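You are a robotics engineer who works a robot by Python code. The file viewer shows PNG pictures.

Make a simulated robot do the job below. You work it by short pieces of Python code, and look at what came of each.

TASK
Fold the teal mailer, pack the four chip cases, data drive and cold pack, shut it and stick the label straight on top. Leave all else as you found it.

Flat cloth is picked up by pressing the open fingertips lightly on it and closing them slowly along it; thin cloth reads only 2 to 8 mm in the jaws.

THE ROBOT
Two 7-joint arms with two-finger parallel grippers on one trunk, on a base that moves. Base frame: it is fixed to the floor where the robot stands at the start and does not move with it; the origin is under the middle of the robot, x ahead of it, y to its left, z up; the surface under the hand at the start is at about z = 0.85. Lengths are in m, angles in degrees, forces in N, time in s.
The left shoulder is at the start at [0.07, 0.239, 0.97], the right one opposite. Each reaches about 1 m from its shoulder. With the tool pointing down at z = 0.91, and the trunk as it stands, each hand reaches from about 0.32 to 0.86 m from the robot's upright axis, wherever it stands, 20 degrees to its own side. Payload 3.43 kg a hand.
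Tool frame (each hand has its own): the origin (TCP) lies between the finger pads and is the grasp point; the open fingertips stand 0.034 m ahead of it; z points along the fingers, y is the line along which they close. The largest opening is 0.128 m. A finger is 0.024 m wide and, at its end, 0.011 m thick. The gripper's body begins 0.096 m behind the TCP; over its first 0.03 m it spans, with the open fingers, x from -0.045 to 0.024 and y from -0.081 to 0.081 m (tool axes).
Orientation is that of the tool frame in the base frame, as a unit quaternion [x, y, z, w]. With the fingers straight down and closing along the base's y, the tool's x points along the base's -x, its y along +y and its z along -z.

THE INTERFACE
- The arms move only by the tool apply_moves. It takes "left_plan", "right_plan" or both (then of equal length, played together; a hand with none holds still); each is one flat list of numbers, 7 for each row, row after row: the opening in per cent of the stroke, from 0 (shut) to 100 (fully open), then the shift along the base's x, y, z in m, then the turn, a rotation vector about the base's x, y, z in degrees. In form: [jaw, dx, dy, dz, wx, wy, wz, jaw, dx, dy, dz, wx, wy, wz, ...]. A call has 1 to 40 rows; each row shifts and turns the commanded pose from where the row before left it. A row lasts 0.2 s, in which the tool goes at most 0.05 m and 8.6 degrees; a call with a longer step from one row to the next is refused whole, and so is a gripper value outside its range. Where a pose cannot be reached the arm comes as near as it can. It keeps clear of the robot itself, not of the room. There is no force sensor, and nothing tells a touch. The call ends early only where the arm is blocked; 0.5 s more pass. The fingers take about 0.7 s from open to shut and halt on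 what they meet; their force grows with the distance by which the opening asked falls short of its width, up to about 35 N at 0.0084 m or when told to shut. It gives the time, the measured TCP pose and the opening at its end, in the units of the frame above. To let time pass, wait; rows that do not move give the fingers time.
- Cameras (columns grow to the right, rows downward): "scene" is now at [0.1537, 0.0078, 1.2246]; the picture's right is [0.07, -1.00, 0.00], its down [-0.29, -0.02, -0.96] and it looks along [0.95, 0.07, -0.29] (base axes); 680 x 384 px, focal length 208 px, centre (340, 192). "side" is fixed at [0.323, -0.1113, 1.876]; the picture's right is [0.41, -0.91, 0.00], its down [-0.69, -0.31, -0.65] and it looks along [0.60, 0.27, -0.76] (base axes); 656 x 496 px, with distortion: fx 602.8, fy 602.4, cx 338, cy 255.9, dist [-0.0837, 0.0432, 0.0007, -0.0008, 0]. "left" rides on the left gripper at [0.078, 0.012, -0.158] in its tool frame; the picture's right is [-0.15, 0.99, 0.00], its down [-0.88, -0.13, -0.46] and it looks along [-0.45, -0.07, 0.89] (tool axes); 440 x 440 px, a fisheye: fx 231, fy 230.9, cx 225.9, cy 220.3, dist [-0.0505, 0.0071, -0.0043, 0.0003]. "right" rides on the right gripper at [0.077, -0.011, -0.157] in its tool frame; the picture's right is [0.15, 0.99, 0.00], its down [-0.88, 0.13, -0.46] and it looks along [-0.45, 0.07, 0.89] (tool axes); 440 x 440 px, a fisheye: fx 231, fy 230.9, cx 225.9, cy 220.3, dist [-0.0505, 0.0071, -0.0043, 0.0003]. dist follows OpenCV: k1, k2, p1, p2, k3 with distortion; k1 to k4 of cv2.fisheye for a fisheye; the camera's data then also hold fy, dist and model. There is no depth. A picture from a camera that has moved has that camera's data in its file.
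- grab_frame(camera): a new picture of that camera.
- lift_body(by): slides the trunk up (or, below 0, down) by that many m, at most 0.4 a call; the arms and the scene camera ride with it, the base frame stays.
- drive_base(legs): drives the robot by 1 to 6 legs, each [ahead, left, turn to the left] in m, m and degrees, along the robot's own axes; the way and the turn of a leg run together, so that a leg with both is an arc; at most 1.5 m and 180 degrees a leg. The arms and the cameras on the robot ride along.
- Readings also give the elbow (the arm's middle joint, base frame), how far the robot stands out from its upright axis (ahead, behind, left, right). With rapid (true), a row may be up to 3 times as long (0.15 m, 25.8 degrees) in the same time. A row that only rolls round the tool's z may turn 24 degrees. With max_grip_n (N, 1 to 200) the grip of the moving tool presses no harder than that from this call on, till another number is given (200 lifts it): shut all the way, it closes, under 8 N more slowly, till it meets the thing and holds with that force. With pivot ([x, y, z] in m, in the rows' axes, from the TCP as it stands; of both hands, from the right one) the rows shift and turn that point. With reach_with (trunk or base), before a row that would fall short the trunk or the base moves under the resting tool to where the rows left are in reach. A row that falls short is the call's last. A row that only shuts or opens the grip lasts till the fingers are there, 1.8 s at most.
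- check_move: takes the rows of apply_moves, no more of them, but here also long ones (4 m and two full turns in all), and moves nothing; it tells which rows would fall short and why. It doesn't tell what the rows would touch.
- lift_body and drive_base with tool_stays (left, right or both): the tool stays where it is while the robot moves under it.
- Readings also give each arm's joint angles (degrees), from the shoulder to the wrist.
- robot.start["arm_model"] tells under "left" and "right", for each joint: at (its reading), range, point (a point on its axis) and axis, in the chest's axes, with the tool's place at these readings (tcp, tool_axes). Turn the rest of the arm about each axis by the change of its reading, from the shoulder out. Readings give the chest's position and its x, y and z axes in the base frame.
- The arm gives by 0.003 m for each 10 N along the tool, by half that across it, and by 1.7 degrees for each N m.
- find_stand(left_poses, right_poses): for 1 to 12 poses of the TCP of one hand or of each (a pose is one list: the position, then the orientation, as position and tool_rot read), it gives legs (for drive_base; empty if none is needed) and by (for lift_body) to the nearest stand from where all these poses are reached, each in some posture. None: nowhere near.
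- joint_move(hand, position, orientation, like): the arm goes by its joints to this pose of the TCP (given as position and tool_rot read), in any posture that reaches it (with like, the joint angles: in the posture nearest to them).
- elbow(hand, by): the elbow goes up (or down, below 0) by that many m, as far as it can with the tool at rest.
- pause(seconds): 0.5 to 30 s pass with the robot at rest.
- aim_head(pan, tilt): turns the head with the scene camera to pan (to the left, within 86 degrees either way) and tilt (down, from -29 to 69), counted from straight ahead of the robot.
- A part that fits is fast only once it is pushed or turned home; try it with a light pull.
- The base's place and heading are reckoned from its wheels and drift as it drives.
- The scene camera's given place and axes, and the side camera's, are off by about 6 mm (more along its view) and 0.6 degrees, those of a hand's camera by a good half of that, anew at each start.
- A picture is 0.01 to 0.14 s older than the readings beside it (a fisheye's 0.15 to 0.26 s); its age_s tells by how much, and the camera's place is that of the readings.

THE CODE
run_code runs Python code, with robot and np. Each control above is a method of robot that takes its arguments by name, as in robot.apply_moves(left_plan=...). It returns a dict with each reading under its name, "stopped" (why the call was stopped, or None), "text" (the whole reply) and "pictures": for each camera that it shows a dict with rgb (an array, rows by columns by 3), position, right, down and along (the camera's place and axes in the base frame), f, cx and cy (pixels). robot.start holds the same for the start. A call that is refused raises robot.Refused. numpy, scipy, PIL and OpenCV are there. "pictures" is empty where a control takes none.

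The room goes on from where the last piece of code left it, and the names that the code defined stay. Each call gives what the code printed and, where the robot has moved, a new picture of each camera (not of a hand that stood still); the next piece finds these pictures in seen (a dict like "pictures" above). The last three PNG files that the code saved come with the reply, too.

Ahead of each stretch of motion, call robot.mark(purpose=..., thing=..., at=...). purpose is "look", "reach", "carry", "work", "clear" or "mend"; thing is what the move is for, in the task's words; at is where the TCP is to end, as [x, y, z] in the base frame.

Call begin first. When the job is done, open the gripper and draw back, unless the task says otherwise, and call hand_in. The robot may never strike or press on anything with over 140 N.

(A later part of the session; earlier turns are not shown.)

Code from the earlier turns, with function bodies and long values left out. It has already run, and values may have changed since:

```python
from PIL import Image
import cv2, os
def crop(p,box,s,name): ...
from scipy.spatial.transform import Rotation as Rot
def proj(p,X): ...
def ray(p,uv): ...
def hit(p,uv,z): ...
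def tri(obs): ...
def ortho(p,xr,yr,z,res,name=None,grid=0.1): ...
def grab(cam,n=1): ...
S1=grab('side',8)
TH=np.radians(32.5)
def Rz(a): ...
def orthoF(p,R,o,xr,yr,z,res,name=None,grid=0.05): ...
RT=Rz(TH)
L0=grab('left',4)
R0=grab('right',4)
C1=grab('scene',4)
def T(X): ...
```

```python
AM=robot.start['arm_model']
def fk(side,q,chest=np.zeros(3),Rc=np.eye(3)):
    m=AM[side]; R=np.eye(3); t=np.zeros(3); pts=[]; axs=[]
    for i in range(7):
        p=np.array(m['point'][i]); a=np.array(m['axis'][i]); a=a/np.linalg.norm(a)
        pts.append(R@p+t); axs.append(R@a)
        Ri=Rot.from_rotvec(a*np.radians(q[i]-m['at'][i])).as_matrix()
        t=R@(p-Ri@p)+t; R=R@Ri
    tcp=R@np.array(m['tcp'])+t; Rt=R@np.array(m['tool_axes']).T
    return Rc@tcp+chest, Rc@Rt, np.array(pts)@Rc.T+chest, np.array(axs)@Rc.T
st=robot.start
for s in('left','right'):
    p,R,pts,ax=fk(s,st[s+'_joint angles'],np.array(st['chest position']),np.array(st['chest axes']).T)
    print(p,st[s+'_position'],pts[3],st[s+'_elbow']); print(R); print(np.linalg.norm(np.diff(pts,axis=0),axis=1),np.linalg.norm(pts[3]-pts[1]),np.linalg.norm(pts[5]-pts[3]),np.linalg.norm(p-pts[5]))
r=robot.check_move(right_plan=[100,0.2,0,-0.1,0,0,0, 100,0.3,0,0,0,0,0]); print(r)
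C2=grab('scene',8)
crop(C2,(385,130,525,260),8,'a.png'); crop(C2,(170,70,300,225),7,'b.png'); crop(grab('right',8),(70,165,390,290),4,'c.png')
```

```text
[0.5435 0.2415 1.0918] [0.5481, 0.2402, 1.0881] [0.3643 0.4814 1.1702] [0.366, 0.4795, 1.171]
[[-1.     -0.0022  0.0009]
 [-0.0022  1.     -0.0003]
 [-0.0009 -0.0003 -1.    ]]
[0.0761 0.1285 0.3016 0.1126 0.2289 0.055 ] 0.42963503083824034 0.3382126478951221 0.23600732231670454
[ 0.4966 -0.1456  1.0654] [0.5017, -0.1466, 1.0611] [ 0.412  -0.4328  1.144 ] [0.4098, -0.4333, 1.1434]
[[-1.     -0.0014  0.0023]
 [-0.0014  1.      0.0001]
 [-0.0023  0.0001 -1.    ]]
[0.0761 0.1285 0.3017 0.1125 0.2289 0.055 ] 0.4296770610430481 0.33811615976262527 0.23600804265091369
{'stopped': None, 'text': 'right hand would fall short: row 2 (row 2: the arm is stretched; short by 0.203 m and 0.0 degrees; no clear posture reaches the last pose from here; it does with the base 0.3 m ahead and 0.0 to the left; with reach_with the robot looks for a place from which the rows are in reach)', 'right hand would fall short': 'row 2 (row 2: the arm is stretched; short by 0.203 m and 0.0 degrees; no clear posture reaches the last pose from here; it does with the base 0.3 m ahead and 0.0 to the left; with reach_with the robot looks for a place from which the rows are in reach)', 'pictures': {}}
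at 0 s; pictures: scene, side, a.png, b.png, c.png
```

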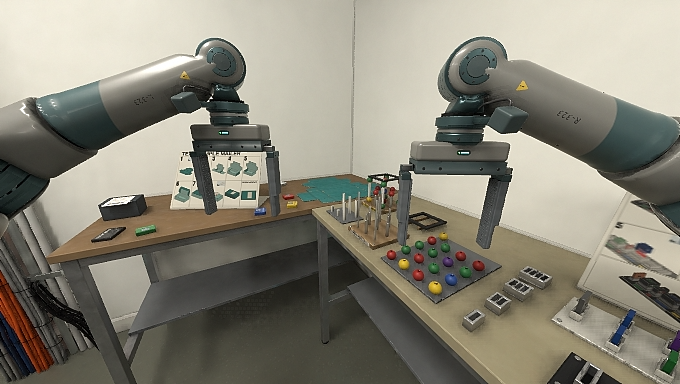

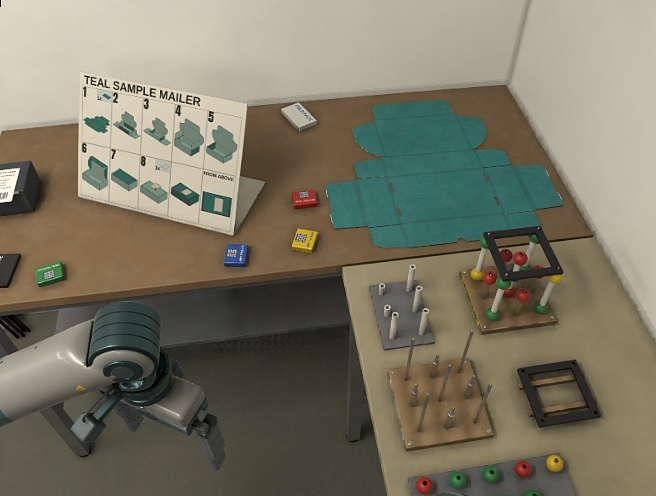

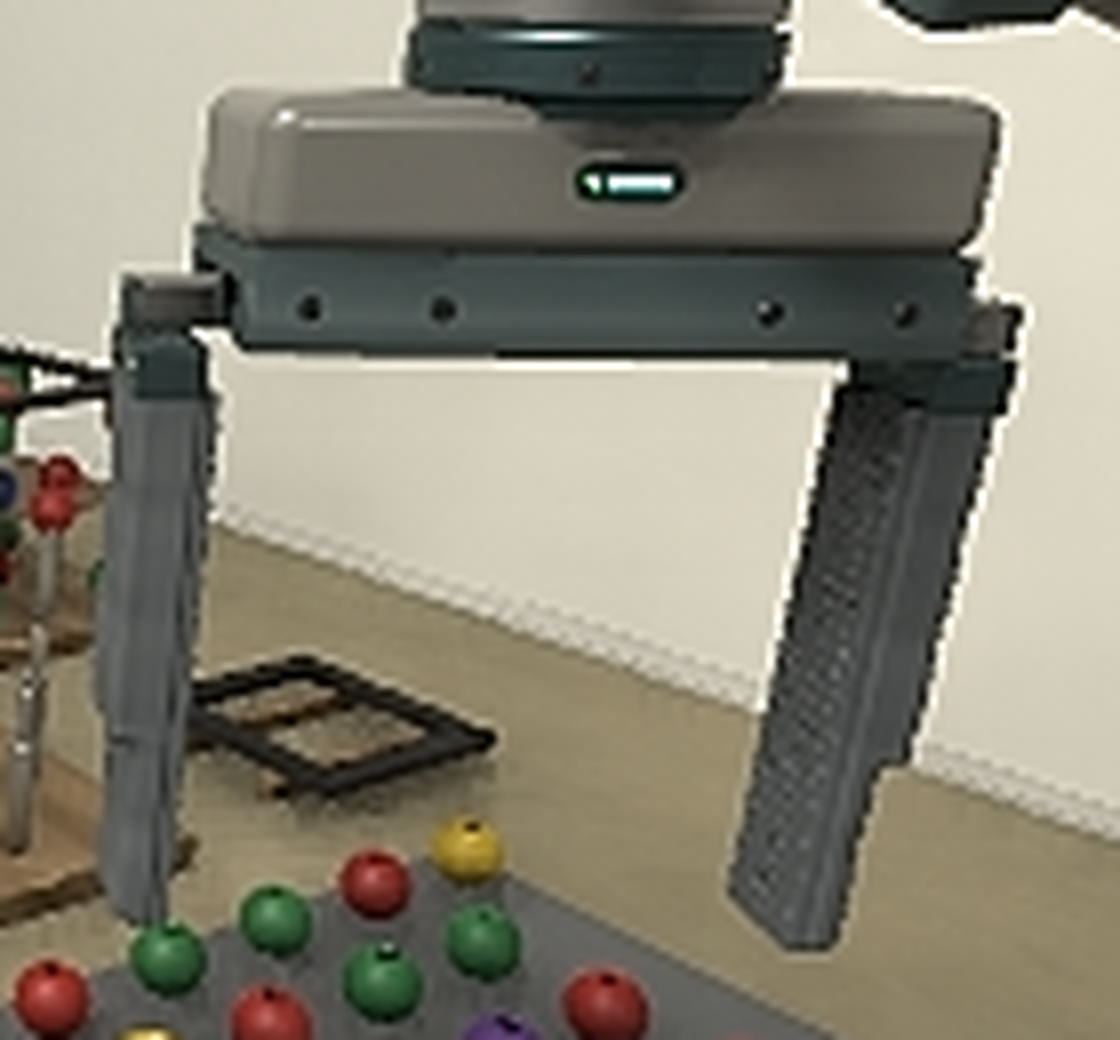

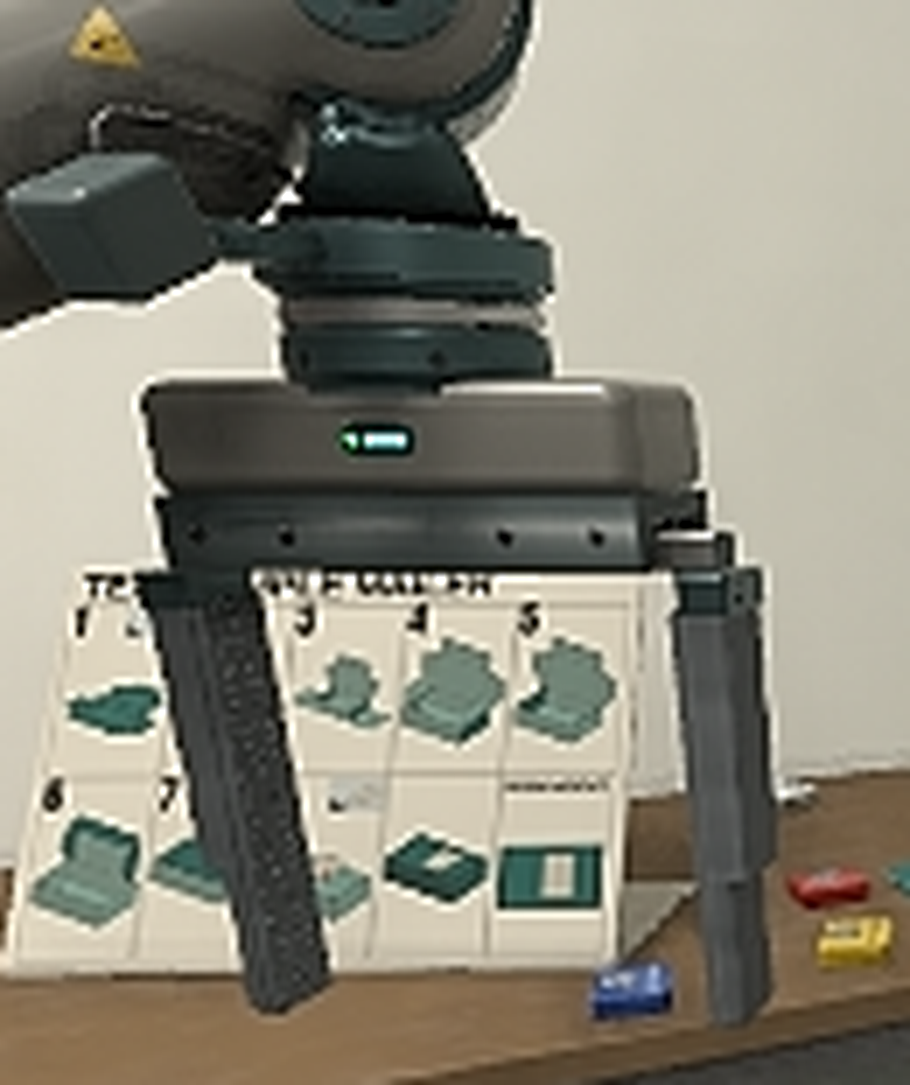

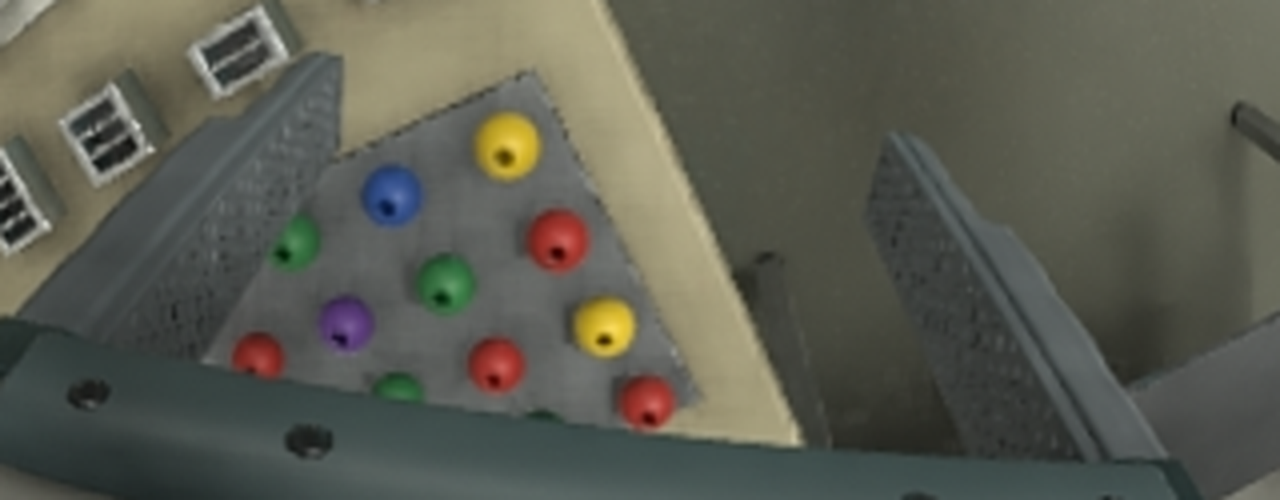

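```python
def show(r):
    print({k:v for k,v in r.items() if k not in('text','pictures')})
def twist(dx,dy,dth):
    a=np.radians(dth)
    if abs(a)<1e-6: return [dx,dy,dth]
    V=np.array([[np.sin(a),-(1-np.cos(a))],[1-np.cos(a),np.sin(a)]])/a
    w=np.linalg.solve(V,[dx,dy]); return [float(w[0]),float(w[1]),float(dth)]
tg=RT@np.array([0.80,-0.16,0]); leg=twist(tg[0],tg[1],-12.5); print(tg,leg)
robot.mark(purpose='reach',thing='teal mailer',at=[1.22,0.01,1.36])
r=robot.lift_body(by=0.30); show(r)
r=robot.drive_base(legs=[leg]); show(r); ST=r
```

```text
[0.7607 0.2949 0.    ] [0.7254932745929363, 0.3767038901062932, -12.5]
{'stopped': None, 'time': 4.2, 'left_position': [0.5489, 0.2415, 1.3866], 'left_tool_rot': [0.0, 1.0, 0.0, -0.001], 'left_opening': 0.1279, 'left_joint angles': [123.8, 38.4, -84.4, 89.4, -61.6, 115.4, -121.1], 'left_elbow': [0.3613, 0.4832, 1.4693], 'right_position': [0.5015, -0.1459, 1.3613], 'right_tool_rot': [-0.001, 1.0, 0.0, 0.0], 'right_opening': 0.1277, 'right_joint angles': [115.5, 31.0, -71.6, 99.6, -60.5, 115.2, -101.0], 'right_elbow': [0.414, -0.4335, 1.4424], 'trunk travel left (down, up)': [-0.75, 0.19], 'robot x, y, heading': [0.0006, 0.0024, 0.0], 'stands out': [0.605, 0.299, 0.558, 0.512], 'chest position': [0.0052, 0.0008, 1.2656], 'chest axes': [[1.0, 0.0, -0.0042], [0.0, 1.0, -0.0003], [0.0042, 0.0003, 1.0]], 'head pan, tilt': [4.3, 16.8]}
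{'stopped': None, 'time': 9.1, 'left_position': [1.3518, 0.4339, 1.3893], 'left_tool_rot': [0.096, 0.995, -0.001, -0.003], 'left_opening': 0.1279, 'left_joint angles': [123.9, 38.4, -84.3, 89.4, -61.5, 115.5, -121.0], 'left_elbow': [1.2133, 0.7064, 1.4691], 'right_position': [1.2305, 0.0627, 1.3619], 'right_tool_rot': [0.097, 0.995, 0.0, -0.002], 'right_opening': 0.1277, 'right_joint angles': [115.6, 31.0, -71.6, 99.6, -60.4, 115.3, -100.9], 'right_elbow': [1.0866, -0.2004, 1.4423], 'trunk travel left (down, up)': [-0.747, 0.193], 'robot x, y, heading': [0.772, 0.3036, -11.3], 'stands out': [0.606, 0.299, 0.558, 0.512], 'chest position': [0.7725, 0.3042, 1.2666], 'chest axes': [[0.9811, -0.1932, -0.0055], [0.1932, 0.9812, -0.0005], [0.0055, -0.0005, 1.0]], 'head pan, tilt': [4.3, 16.8]}
at 9 s; pictures: scene, right, left, side
```

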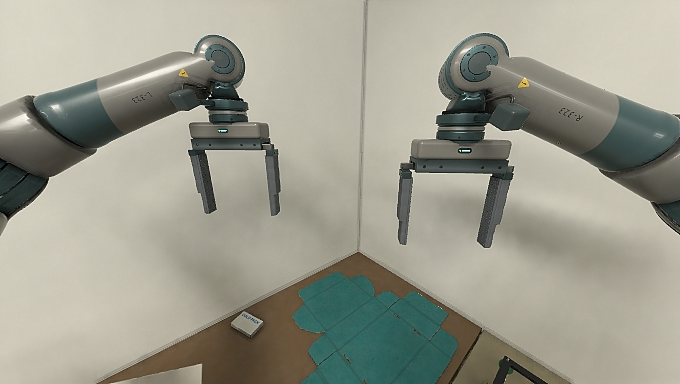

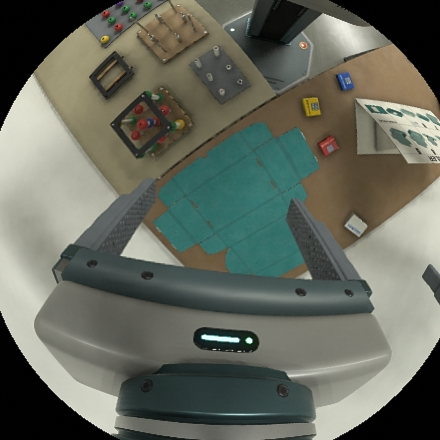

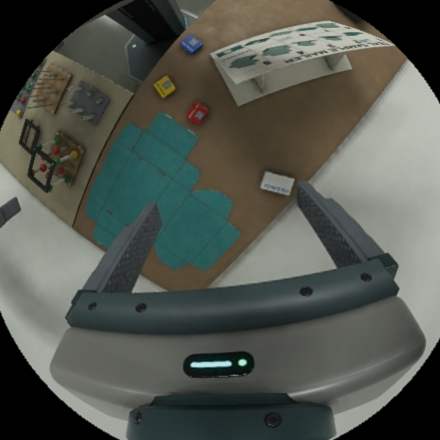

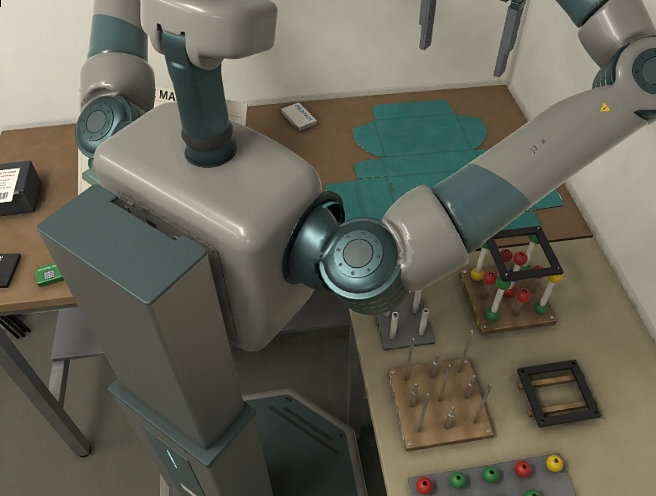

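```python
robot.mark(purpose='look',thing='teal mailer',at=ST['right_position'])
r=robot.aim_head(pan=-2,tilt=50); ST=r
A={c:grab(c,6) for c in('scene','left','right','side')}
for c in('scene','left','right'):
    print(c,A[c]['position'],T(A[c]['position']))
ims=[orthoF(A[c],RT,np.zeros(3),(0.95,1.75),(-1.1,-0.1),0.84,0.0008,n) for c,n in(('scene','a.png'),('left','b.png'),('right','c.png'))]
```

```text
scene [0.8994 0.275  1.4683] [ 0.9063 -0.2513  1.4683]
left [1.277  0.4611 1.5467] [ 1.3248 -0.2972  1.5467]
right [1.1528 0.0667 1.5192] [ 1.0081 -0.5631  1.5192]
at 10 s; pictures: scene, side, a.png, b.png, c.png
```

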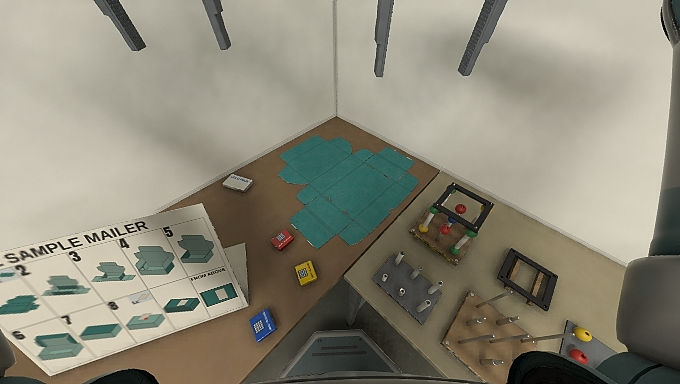

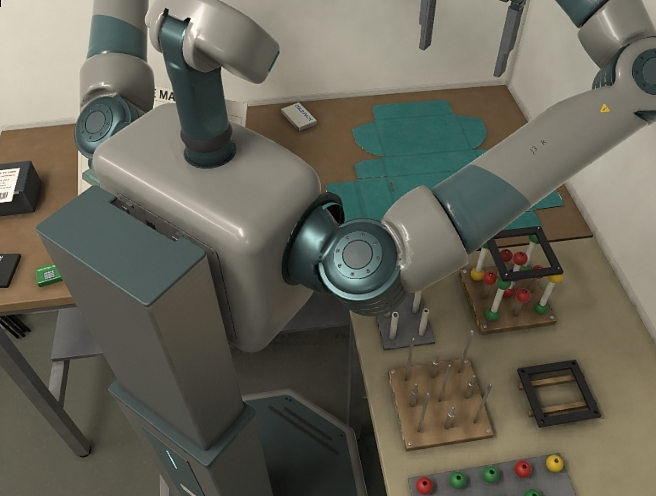

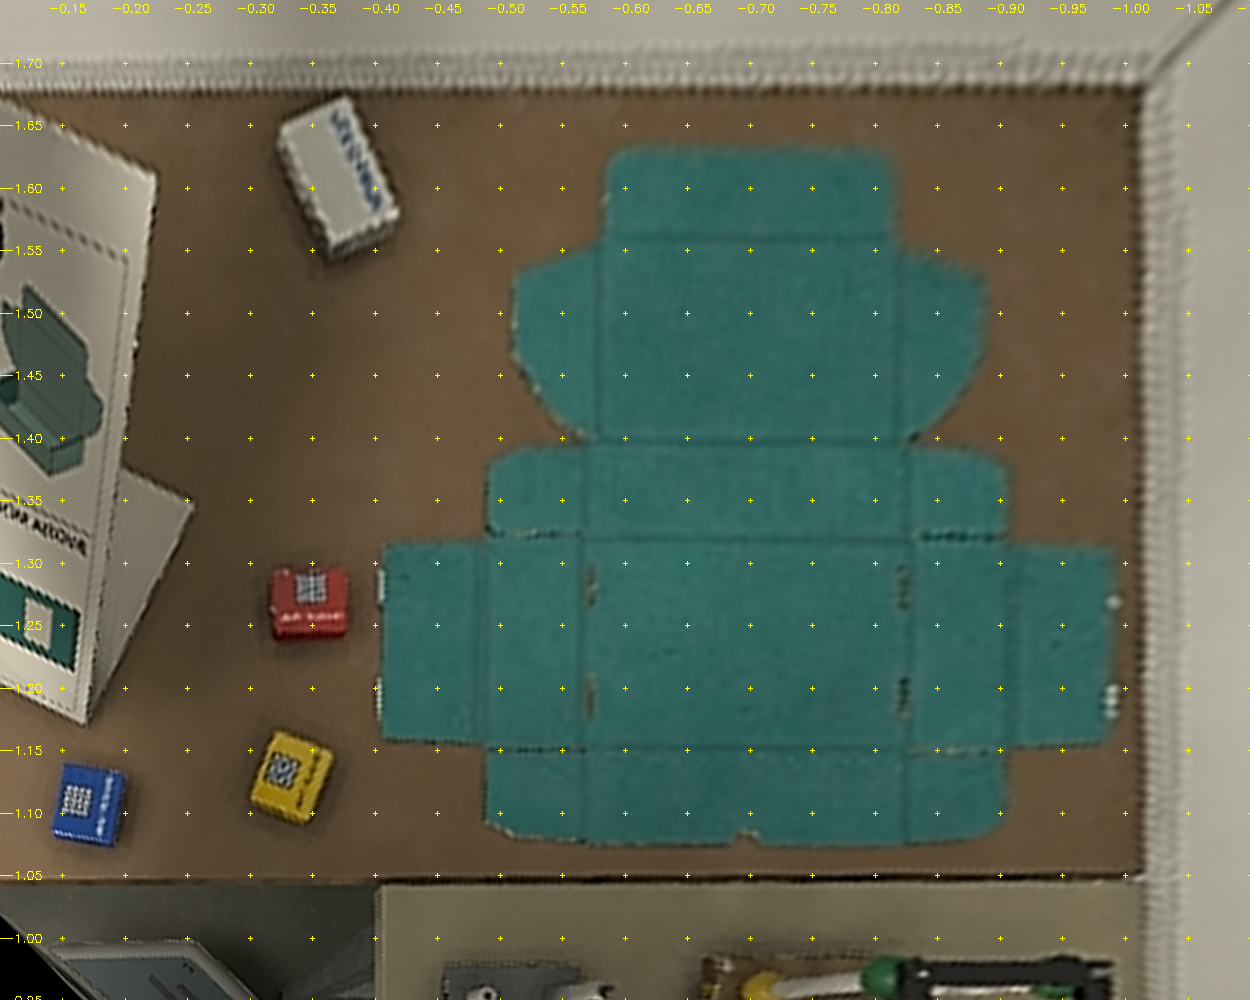

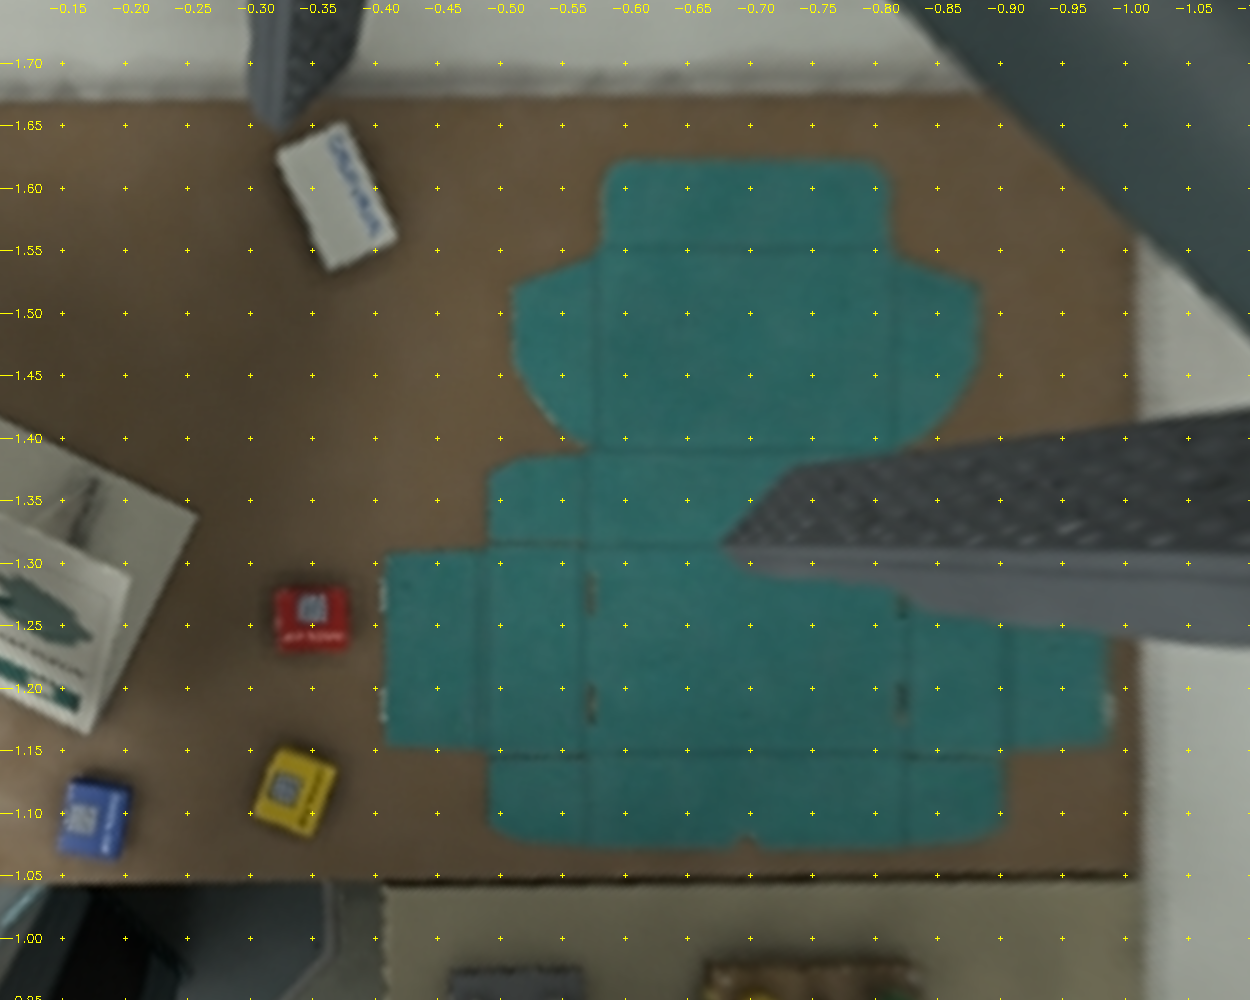

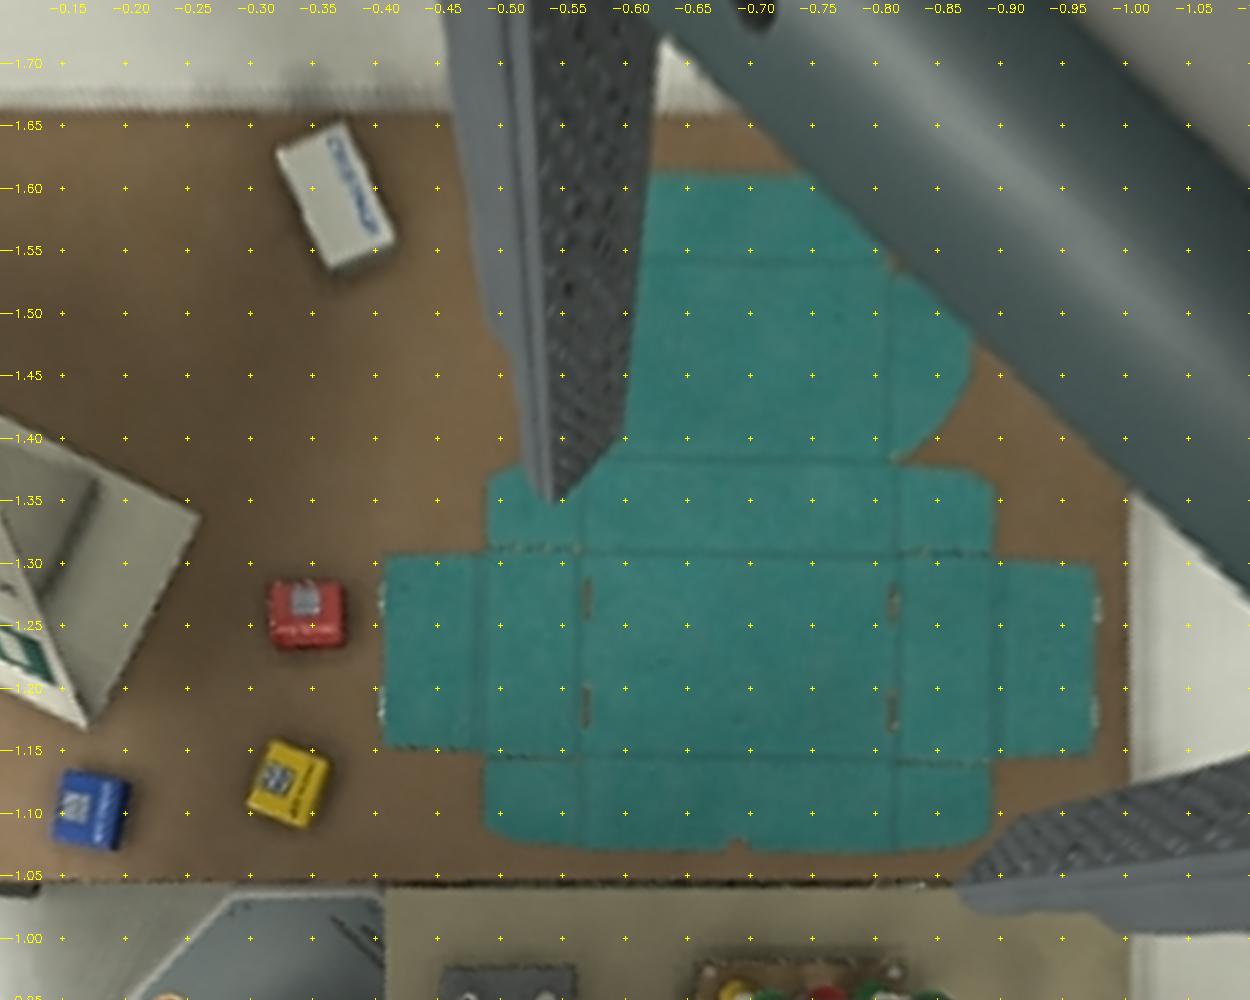

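```python
from scipy.optimize import least_squares
from scipy.spatial.transform import Slerp
def toW(p):
    q=dict(p)
    for k in('position','right','down','along'): q[k]=RT.T@np.asarray(p[k],float)
    return q
def rv(v): return Rot.from_rotvec(np.radians(np.asarray(v,float))).as_matrix()
def ori(psi,ru=0,rvv=0):
    # tool down, tool x (camera side) at heading psi in W; then tilt by rotvec (ru,rvv,0)
    a=np.radians(psi); x=np.array([np.cos(a),np.sin(a),0]); z=np.array([0,0,-1.]); R=np.stack([x,np.cross(z,x),z],1)
    return rv([ru,rvv,0])@R
def meas(s,r=None):
    r=r or ST
    return RT.T@np.array(r[s+'_position']), RT.T@Rot.from_quat(r[s+'_tool_rot']).as_matrix()
CMD={}
def sync(s):
    p,R=meas(s); j=CMD[s][2] if s in CMD else 100
    CMD[s]=(p,R,j)
sync('left');sync('right')
def chestW(r=None):
    r=r or ST
    return RT.T@np.array(r['chest position']), RT.T@np.array(r['chest axes']).T
def ikstep(s,q,p,R,ch,it=30):
    q=np.array(q,float); rng=np.array(AM[s]['range'])
    for i in range(it):
        t,Rt,pts,ax=fk(s,q,*ch)
        e=np.r_[p-t,Rot.from_matrix(R@Rt.T).as_rotvec()*0.3]
        if np.linalg.norm(e)<1e-4: break
        J=np.vstack([np.cross(ax,t-pts).T,ax.T*0.3]); w=np.ones(7)
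        for k in range(3):
            Jw=J*w; dq=w*(Jw.T@np.linalg.solve(Jw@Jw.T+1e-4*np.eye(6),e)); dq=np.degrees(dq)
            bad=((q>=rng[:,1]-.6)&(dq>0))|((q<=rng[:,0]+.6)&(dq<0))
            if not bad.any(): break
            w[bad]=0
        dq*=min(1,10/np.abs(dq).max()); q=np.clip(q+dq,rng[:,0],rng[:,1])
    return q,np.linalg.norm(e),pts
def boxpts(lo,hi,h=0.008):
    g=[np.linspace(a,b,max(2,int(np.ceil((b-a)/h))+1)) for a,b in zip(lo,hi)]
    X=np.stack(np.meshgrid(*g,indexing='ij'),-1).reshape(-1,3)
    m=(np.isclose(X,lo)|np.isclose(X,hi)).any(1); return X[m]
BODY=np.vstack([boxpts([-0.045,-0.081,-0.126],[0.024,0.081,-0.096],0.012),boxpts([-0.047,-0.075,-0.155],[0.036,0.075,-0.126],0.015),boxpts([-0.04,-0.04,-0.2],[0.04,0.04,-0.155],0.02)])
def grip_pts(s,jaw):
    o=0.128*jaw/100/2; cy=0.012 if s=='left' else -0.011
    f=np.vstack([boxpts([-0.012,o,-0.005],[0.012,o+0.011,0.034],0.006),boxpts([-0.012,o,-0.096],[0.012,o+0.017,-0.005],0.008)])
    cam=boxpts([0.06,cy-0.022,-0.195],[0.11,cy+0.022,-0.15],0.015)
    return dict(fp=f,fm=f*[1,-1,1],body=BODY,cam=cam)
ZT=0.840
def sdbox(X,lo,hi):
    c=(np.array(lo)+hi)/2;h=(np.array(hi)-lo)/2; d=np.abs(X-c)-h
    return np.linalg.norm(np.maximum(d,0),axis=-1)+np.minimum(d.max(-1),0)
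SA=A['scene'];AW={k:toW(v) for k,v in A.items()}
sTR,e=tri([(AW['scene'],(202,203)),(AW['left'],(210,55)),(AW['right'],(356,99))]);print('sign TR?',sTR,e)
sBR=hit(AW['scene'],(248,306),ZT)[0];print(sBR)
crop(A['left'],(180,0,400,130),5,'a.png');crop(A['right'],(300,40,440,200),5,'b.png');crop(A['scene'],(0,180,300,384),4,'c.png')
```

```text
sign TR? [ 1.1959 -0.2552  1.1194] [0.068, 0.0471, 0.1035]
[ 1.1699 -0.1666  0.84  ]
at 10 s; pictures: a.png, b.png, c.png
```

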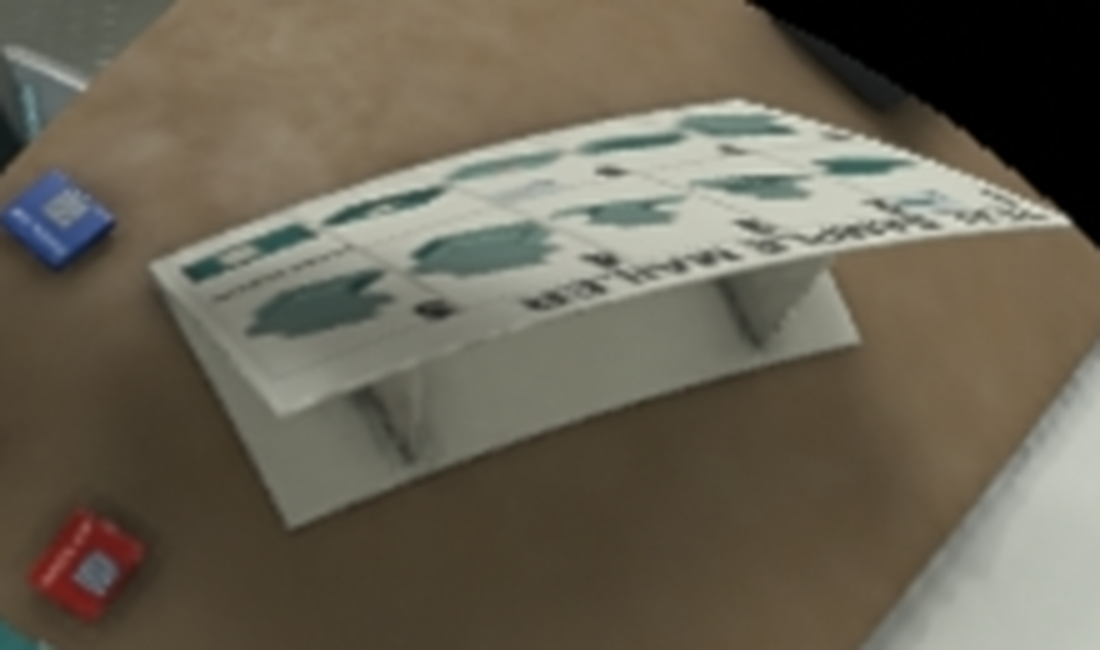

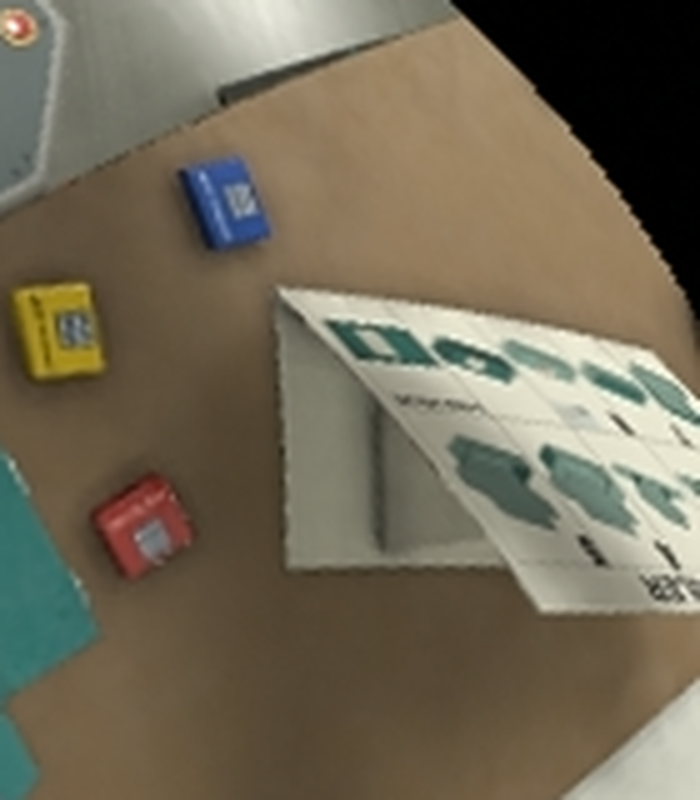

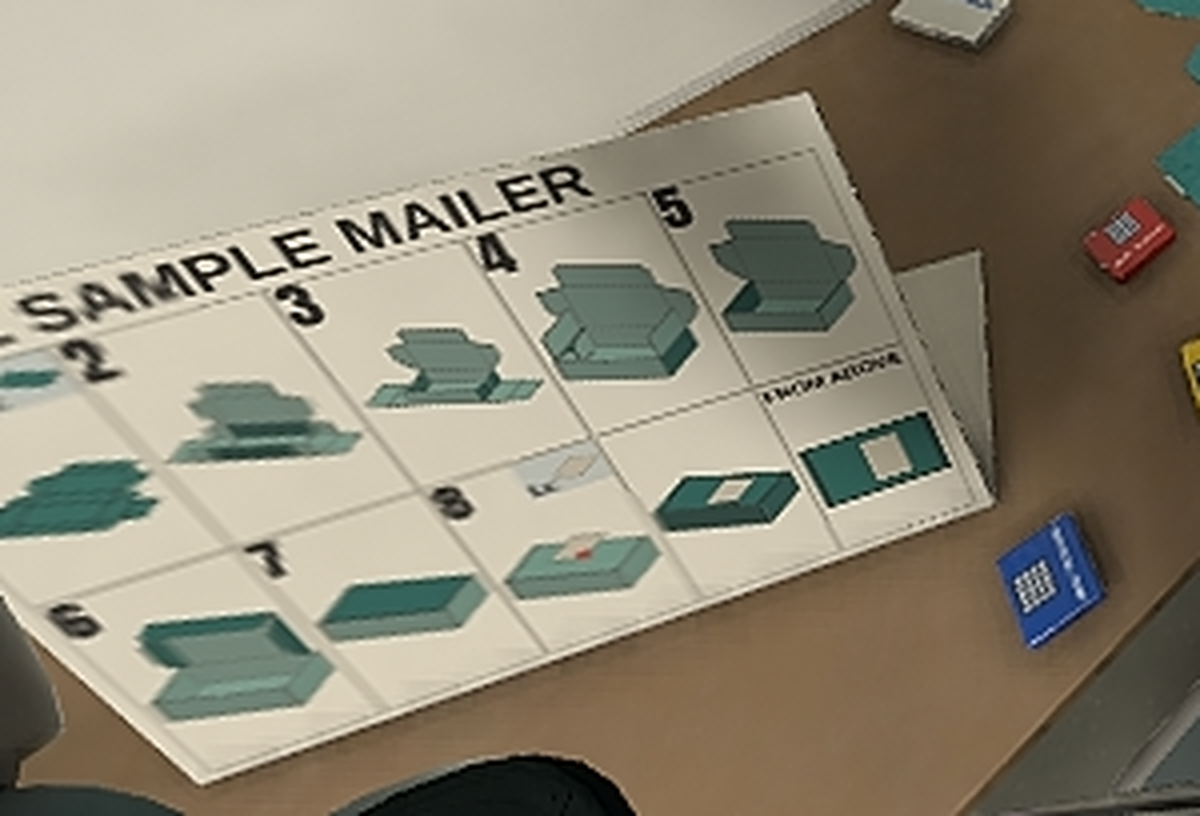

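```python
sTR,e=tri([(AW['scene'],(202,203)),(AW['left'],(180+280/5,415/5)),(AW['right'],(300+540/5,40+612/5))]);print('sign TR',sTR,e)
sBR,e=tri([(AW['scene'],(248.5,306)),(AW['left'],(180+150/5,267/5)),(AW['right'],(300+278/5,40+288/5))]);print('sign BR',sBR,e)
sBL,e=tri([(AW['scene'],(50,376)),(AW['left'],(180+740/5,98/5)),(AW['right'],(300+655/5,40+350/5))]);print('sign BL',sBL,e)
sTL=sTR+sBL-sBR
def sd_quad(X,o,e1,e2):
    d=X-o; a=np.clip(d@e1/(e1@e1),0,1); b=np.clip(d@e2/(e2@e2),0,1)
    return np.linalg.norm(d-a[:,None]*e1-b[:,None]*e2,axis=1)
def env(X):
    return dict(sign=sd_quad(X,sBR,sBL-sBR,sTR-sBR)-0.004,wallR=X[:,1]+1.012,wallB=1.675-X[:,0],
      model=sdbox(X,[0.81,-0.83,0.8],[0.985,-0.66,1.005]),pegs=sdbox(X,[0.81,-0.57,0.8],[0.98,-0.45,0.93]),
      rods=sdbox(X,[0.6,-0.62,0.8],[0.77,-0.45,0.965]))
def armpts(pts):
    a=np.linspace(0,1,8)[:,None]
    return np.vstack([pts[1]+(pts[3]-pts[1])*a,pts[3]+(pts[5]-pts[3])*a]), np.r_[np.full(8,0.07),np.linspace(0.07,0.058,8)]
from scipy.spatial import cKDTree
def interp(start,wps,vmax=0.03,wmax=7.5):
    # wps: list of (p,R,jaw[,n]) ; returns list of poses, one per row
    out=[]; p0,R0,j0=start
    for w in wps:
        p1=p0 if w[0] is None else np.asarray(w[0],float); R1=R0 if w[1] is None else w[1]; j1=j0 if w[2] is None else w[2]
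        r_=Rot.from_matrix(R1@R0.T).as_rotvec()
        n=w[3] if len(w)>3 else max(1,int(np.ceil(max(np.linalg.norm(p1-p0)/vmax,np.degrees(np.linalg.norm(r_))/wmax)-1e-9)))
        for k in range(1,n+1):
            s=k/n; out.append((p0+(p1-p0)*s,Rot.from_rotvec(r_*s).as_matrix()@R0,j0+(j1-j0)*s))
        p0,R0,j0=p1,R1,j1
    return out
def rows(s,poses):
    p0,R0,_=CMD[s]; o=[]
    for p,R,j in poses:
        o+= [float(np.clip(j,0,100))]+list(map(float,RT@(p-p0)))+list(map(float,RT@np.degrees(Rot.from_matrix(R@R0.T).as_rotvec()))); p0,R0=p,R
    return o
def pad(L,R):
    n=max(len(L or []),len(R or []))
    f=lambda x:None if not x else list(x)+[x[-1]]*(n-len(x))
    return f(L),f(R),n
def predict(L=None,R=None,start=None,verbose=True,extra=None):
    L,R,n=pad(L,R); ch=chestW(); pl={'left':L,'right':R}
    q={s:np.array((start or {}).get(s,(None,ST[s+'_joint angles']))[1]) for s in pl}; best={}; err={s:0 for s in pl}; last={}
    for i in range(n):
        G={}
        for s in pl:
            p,Rr,j=pl[s][i] if pl[s] else (start[s][0] if start and s in start else CMD[s])
            q[s],e,pts=ikstep(s,q[s],p,Rr,ch); err[s]=max(err[s],e); last[s]=((p,Rr,j),q[s]); 
            gp={k:v@Rr.T+p for k,v in grip_pts(s,j).items()}; g=np.vstack(list(gp.values())); ap,ar=armpts(pts); G[s]=(g,ap,ar,pts)
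            def upd(k,v):
                if k not in best or v<best[k][0]: best[k]=(round(float(v),3),i)
            for k,v in env(g).items(): upd(s[0]+':'+k,v.min())
            for k,v in env(ap).items(): upd(s[0]+'arm:'+k,(v-ar).min())
            upd(s[0]+'body:table',min(np.vstack([gp['body'],gp['cam']])[:,2].min(),(ap[:,2]-ar).min())-ZT)
            if extra:
                for part,X in list(gp.items()):
                    for k,v in extra(X).items(): upd(s[0]+part+':'+k,v.min())
                for k,v in extra(ap).items(): upd(s[0]+'arm:'+k,(v-ar).min())
        tl=cKDTree(G['left'][0]); tr=cKDTree(G['right'][0])
        upd('hands',tl.query(G['right'][0])[0].min())
        upd('lhand-rarm',(tl.query(G['right'][1])[0]-G['right'][2]).min()); upd('rhand-larm',(tr.query(G['left'][1])[0]-G['left'][2]).min())
        upd('arms',(np.linalg.norm(G['left'][1][:,None]-G['right'][1][None],axis=2)-G['left'][2][:,None]-G['right'][2][None]).min())
    if verbose:
        print('rows',n,'close:',{k:v for k,v in best.items() if v[0]<(0.02 if extra and k[1:3] in('fp','fm') else 0.06)})
        for s in pl:
            if pl[s]: print(' ',s,'q',np.round(q[s]),'elbow',G[s][3][3].round(3),'ikerr',round(err[s],4))
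    return last
def chk(L=None,R=None):
    L,R,n=pad(L,R); kw={}
    if L: kw['left_plan']=rows('left',L)
    if R: kw['right_plan']=rows('right',R)
    t=robot.check_move(**kw)['text']; print('check:',t); return t
LOG=[]
def report():
    for s in('left','right'):
        p,R=meas(s); print(' ',s,'p',p.round(4),'dev mm',((p-CMD[s][0])*1000).round(1),'deg',np.degrees(Rot.from_matrix(R@CMD[s][1].T).as_rotvec()).round(1),'open',ST[s+'_opening'],'q',np.round(ST[s+'_joint angles']),'el',T(ST[s+'_elbow']).round(2))
def run(L=None,R=None,quiet=False,**kw):
    global ST
    L,R,n=pad(L,R)
    for i in range(0,n,40):
        k=dict(kw)
        if L: k['left_plan']=rows('left',L[i:i+40])
        if R: k['right_plan']=rows('right',R[i:i+40])
        ST=robot.apply_moves(**k); LOG.append({a:b for a,b in ST.items() if a!='pictures'})
        if L: CMD['left']=L[min(i+40,n)-1]
        if R: CMD['right']=R[min(i+40,n)-1]
        if ST['stopped']: print('STOPPED',ST['stopped']); print(ST['text']); break
    if not quiet: print('t',ST['time']); report()
    return not ST['stopped']
def tip(pt,R,jaw=0,side=0):
    # TCP position for a fingertip point pt (side=+1/-1: inner edge of the finger at tool +y/-y; 0: middle)
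    return np.asarray(pt,float)-R@np.array([0,side*0.128*jaw/200,0.034])
# rectified sheet
def rect(p,o,e1,e2,w,h):
    a,b=np.meshgrid(np.linspace(0,1,w),np.linspace(1,0,h)); X=o+a[...,None]*e1+b[...,None]*e2; uv=proj(p,X).astype(np.float32)
    return cv2.remap(p['rgb'],uv[...,0],uv[...,1],cv2.INTER_CUBIC)
Image.fromarray(rect(AW['scene'],sBL,sBR-sBL,sTR-sBR,1300,900)).save('a.png')
RL=ori(90,-30,0); RR=ori(90,0,-3)
print(RL,RR)
Lp=interp(CMD['left'],[(tip([1.235,-0.56,0.95],RL),RL,0,14)]); Rp=interp(CMD['right'],[(tip([1.062,-0.75,0.96],RR,100,-1),RR,100,14)])
predict(Lp,Rp); chk(Lp,Rp)
```

```text
sign TR [ 1.3046 -0.239   1.1068] [0.0038, 0.0016, 0.0033]
sign BR [ 1.1676 -0.17    0.8444] [0.002, 0.0021, 0.0008]
sign BL [1.3538 0.2087 0.852 ] [0.0015, 0.0014, 0.0025]
[[ 0.     1.     0.   ]
 [ 0.866 -0.    -0.5  ]
 [-0.5    0.    -0.866]] [[ 0.      0.9986  0.0523]
 [ 1.     -0.      0.    ]
 [ 0.      0.0523 -0.9986]]
rows 14 close: {'larm:sign': (0.043, 13), 'r:model': (0.057, 12)}
  left q [  84.   31.  -96.  119. -121.   63. -132.] elbow [ 1.435 -0.155  1.22 ] ikerr 0.0
  right q [ 85.  40. -88.  97. -94.  86. -76.] elbow [ 0.777 -0.798  1.24 ] ikerr 0.0
check: every row is in reach
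at 10 s; pictures: scene, side, a.png
```

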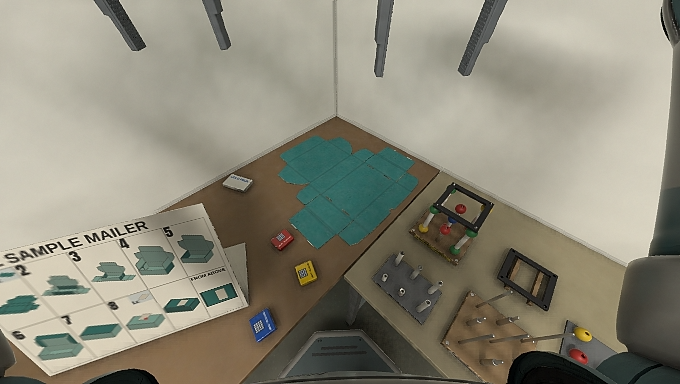

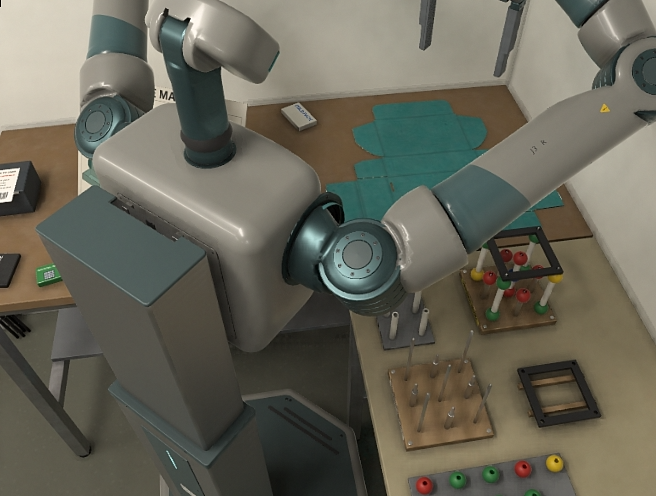

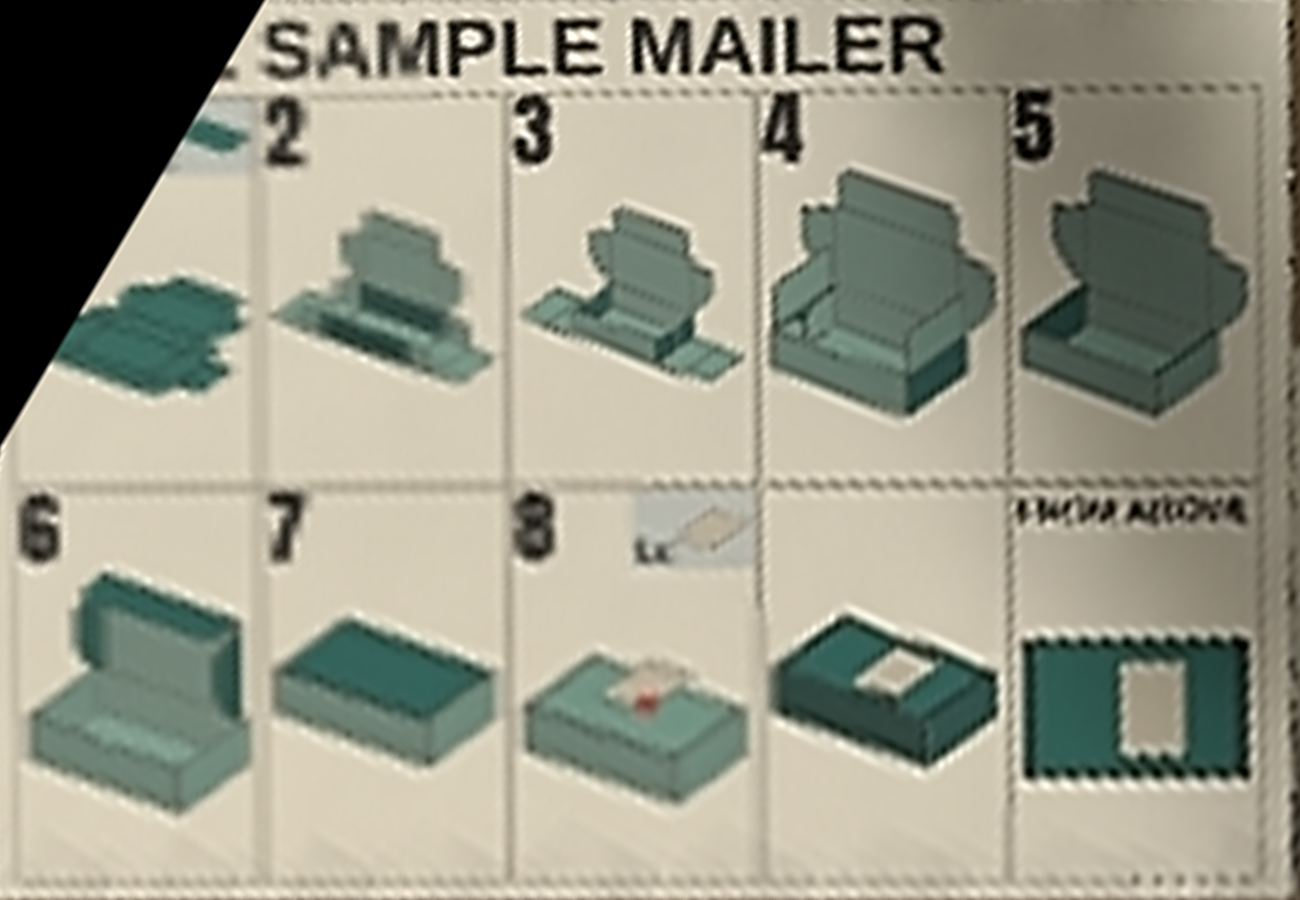

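```python
RL=ori(90,-20,0); RR=ori(90,0,-3)
Lp=interp(CMD['left'],[(tip([1.235,-0.575,0.93],RL),RL,0,14)]); Rp=interp(CMD['right'],[(tip([1.062,-0.765,0.93],RR,100,-1),RR,100,14)])
predict(Lp[:9],Rp[:9])
def mark(purpose,thing,p): robot.mark(purpose=purpose,thing=thing,at=[round(float(x),4) for x in RT@np.asarray(p)])
mark('reach','teal mailer',Rp[-1][0])
run(Lp[:9],Rp[:9])
B1={c:toW(grab(c,5)) for c in('scene','left','right')}; B1['st']=ST
AW['st']=r
```

```text
rows 9 close: {}
  left q [  99.   33.  -89.  113.  -90.   83. -129.] elbow [ 1.437 -0.14   1.326] ikerr 0.0
  right q [ 94.  40. -84. 104. -85.  96. -86.] elbow [ 0.774 -0.799  1.296] ikerr 0.0
t 13.5
  left p [ 1.2817 -0.4899  1.1168] dev mm [-2.4  0.1  2.6] deg [ 0.2  0.  -0. ] open 0.0459 q [ 107.   32.  -98.  114.  -86.   75. -129.] el [ 1.43 -0.14  1.37]
  right p [ 1.1061 -0.7084  1.1092] dev mm [1.  0.5 1.2] deg [ 0.2  0.1 -0.2] open 0.1277 q [103.  40. -96. 105. -80.  88. -86.] el [ 0.77 -0.79  1.34]
at 14 s; pictures: scene, right, left, side
```

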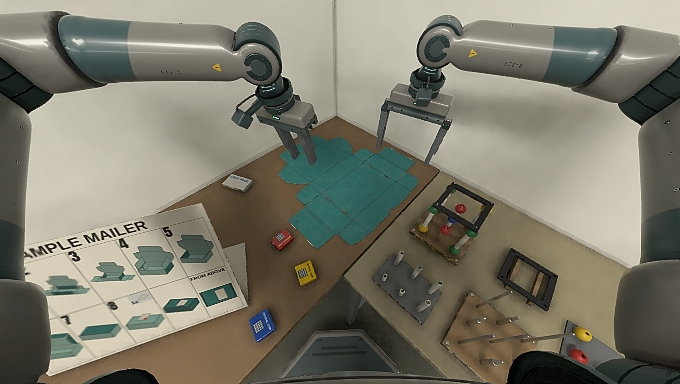

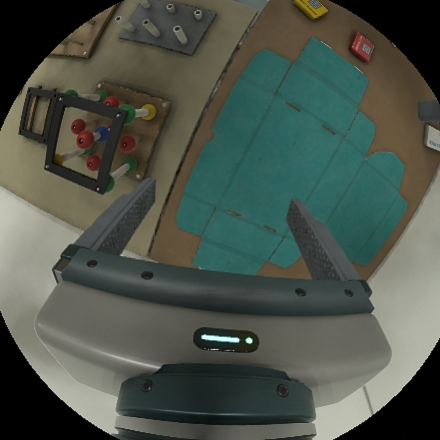

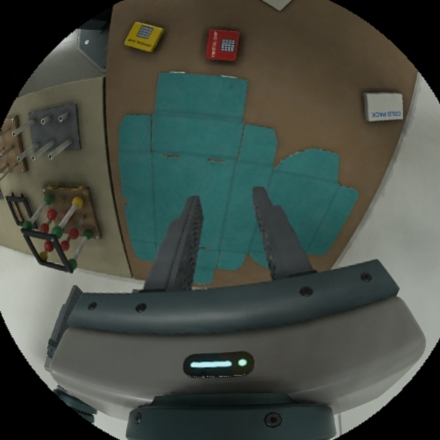

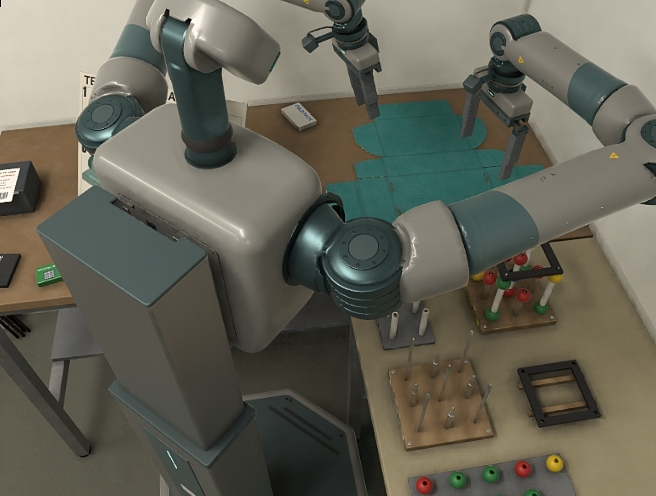

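```python
run(Lp[9:],Rp[9:])
B2={c:toW(grab(c,6)) for c in('scene','left','right')}; B2['st']=ST
orthoF(B2['left'],np.eye(3),np.zeros(3),(1.0,1.68),(-1.02,-0.3),0.843,0.0006,'a.png');orthoF(B2['right'],np.eye(3),np.zeros(3),(1.0,1.68),(-1.02,-0.3),0.843,0.0006,'b.png');
```

```text
t 15.5
  left p [ 1.2327 -0.5638  0.9618] dev mm [-2.3 -0.5 -0.1] deg [-0.2  0.1  0.1] open 0.0001 q [  92.   23. -105.  110. -108.   61. -134.] el [ 1.41 -0.21  1.27]
  right p [ 1.122  -0.7621  0.9666] dev mm [-2.1  2.9 -0.7] deg [ 0.1 -0.2  0.1] open 0.1277 q [  92.   40. -102.   96.  -91.   76.  -77.] el [ 0.78 -0.8   1.27]
at 16 s; pictures: scene, right, left, side, a.png, b.png
```

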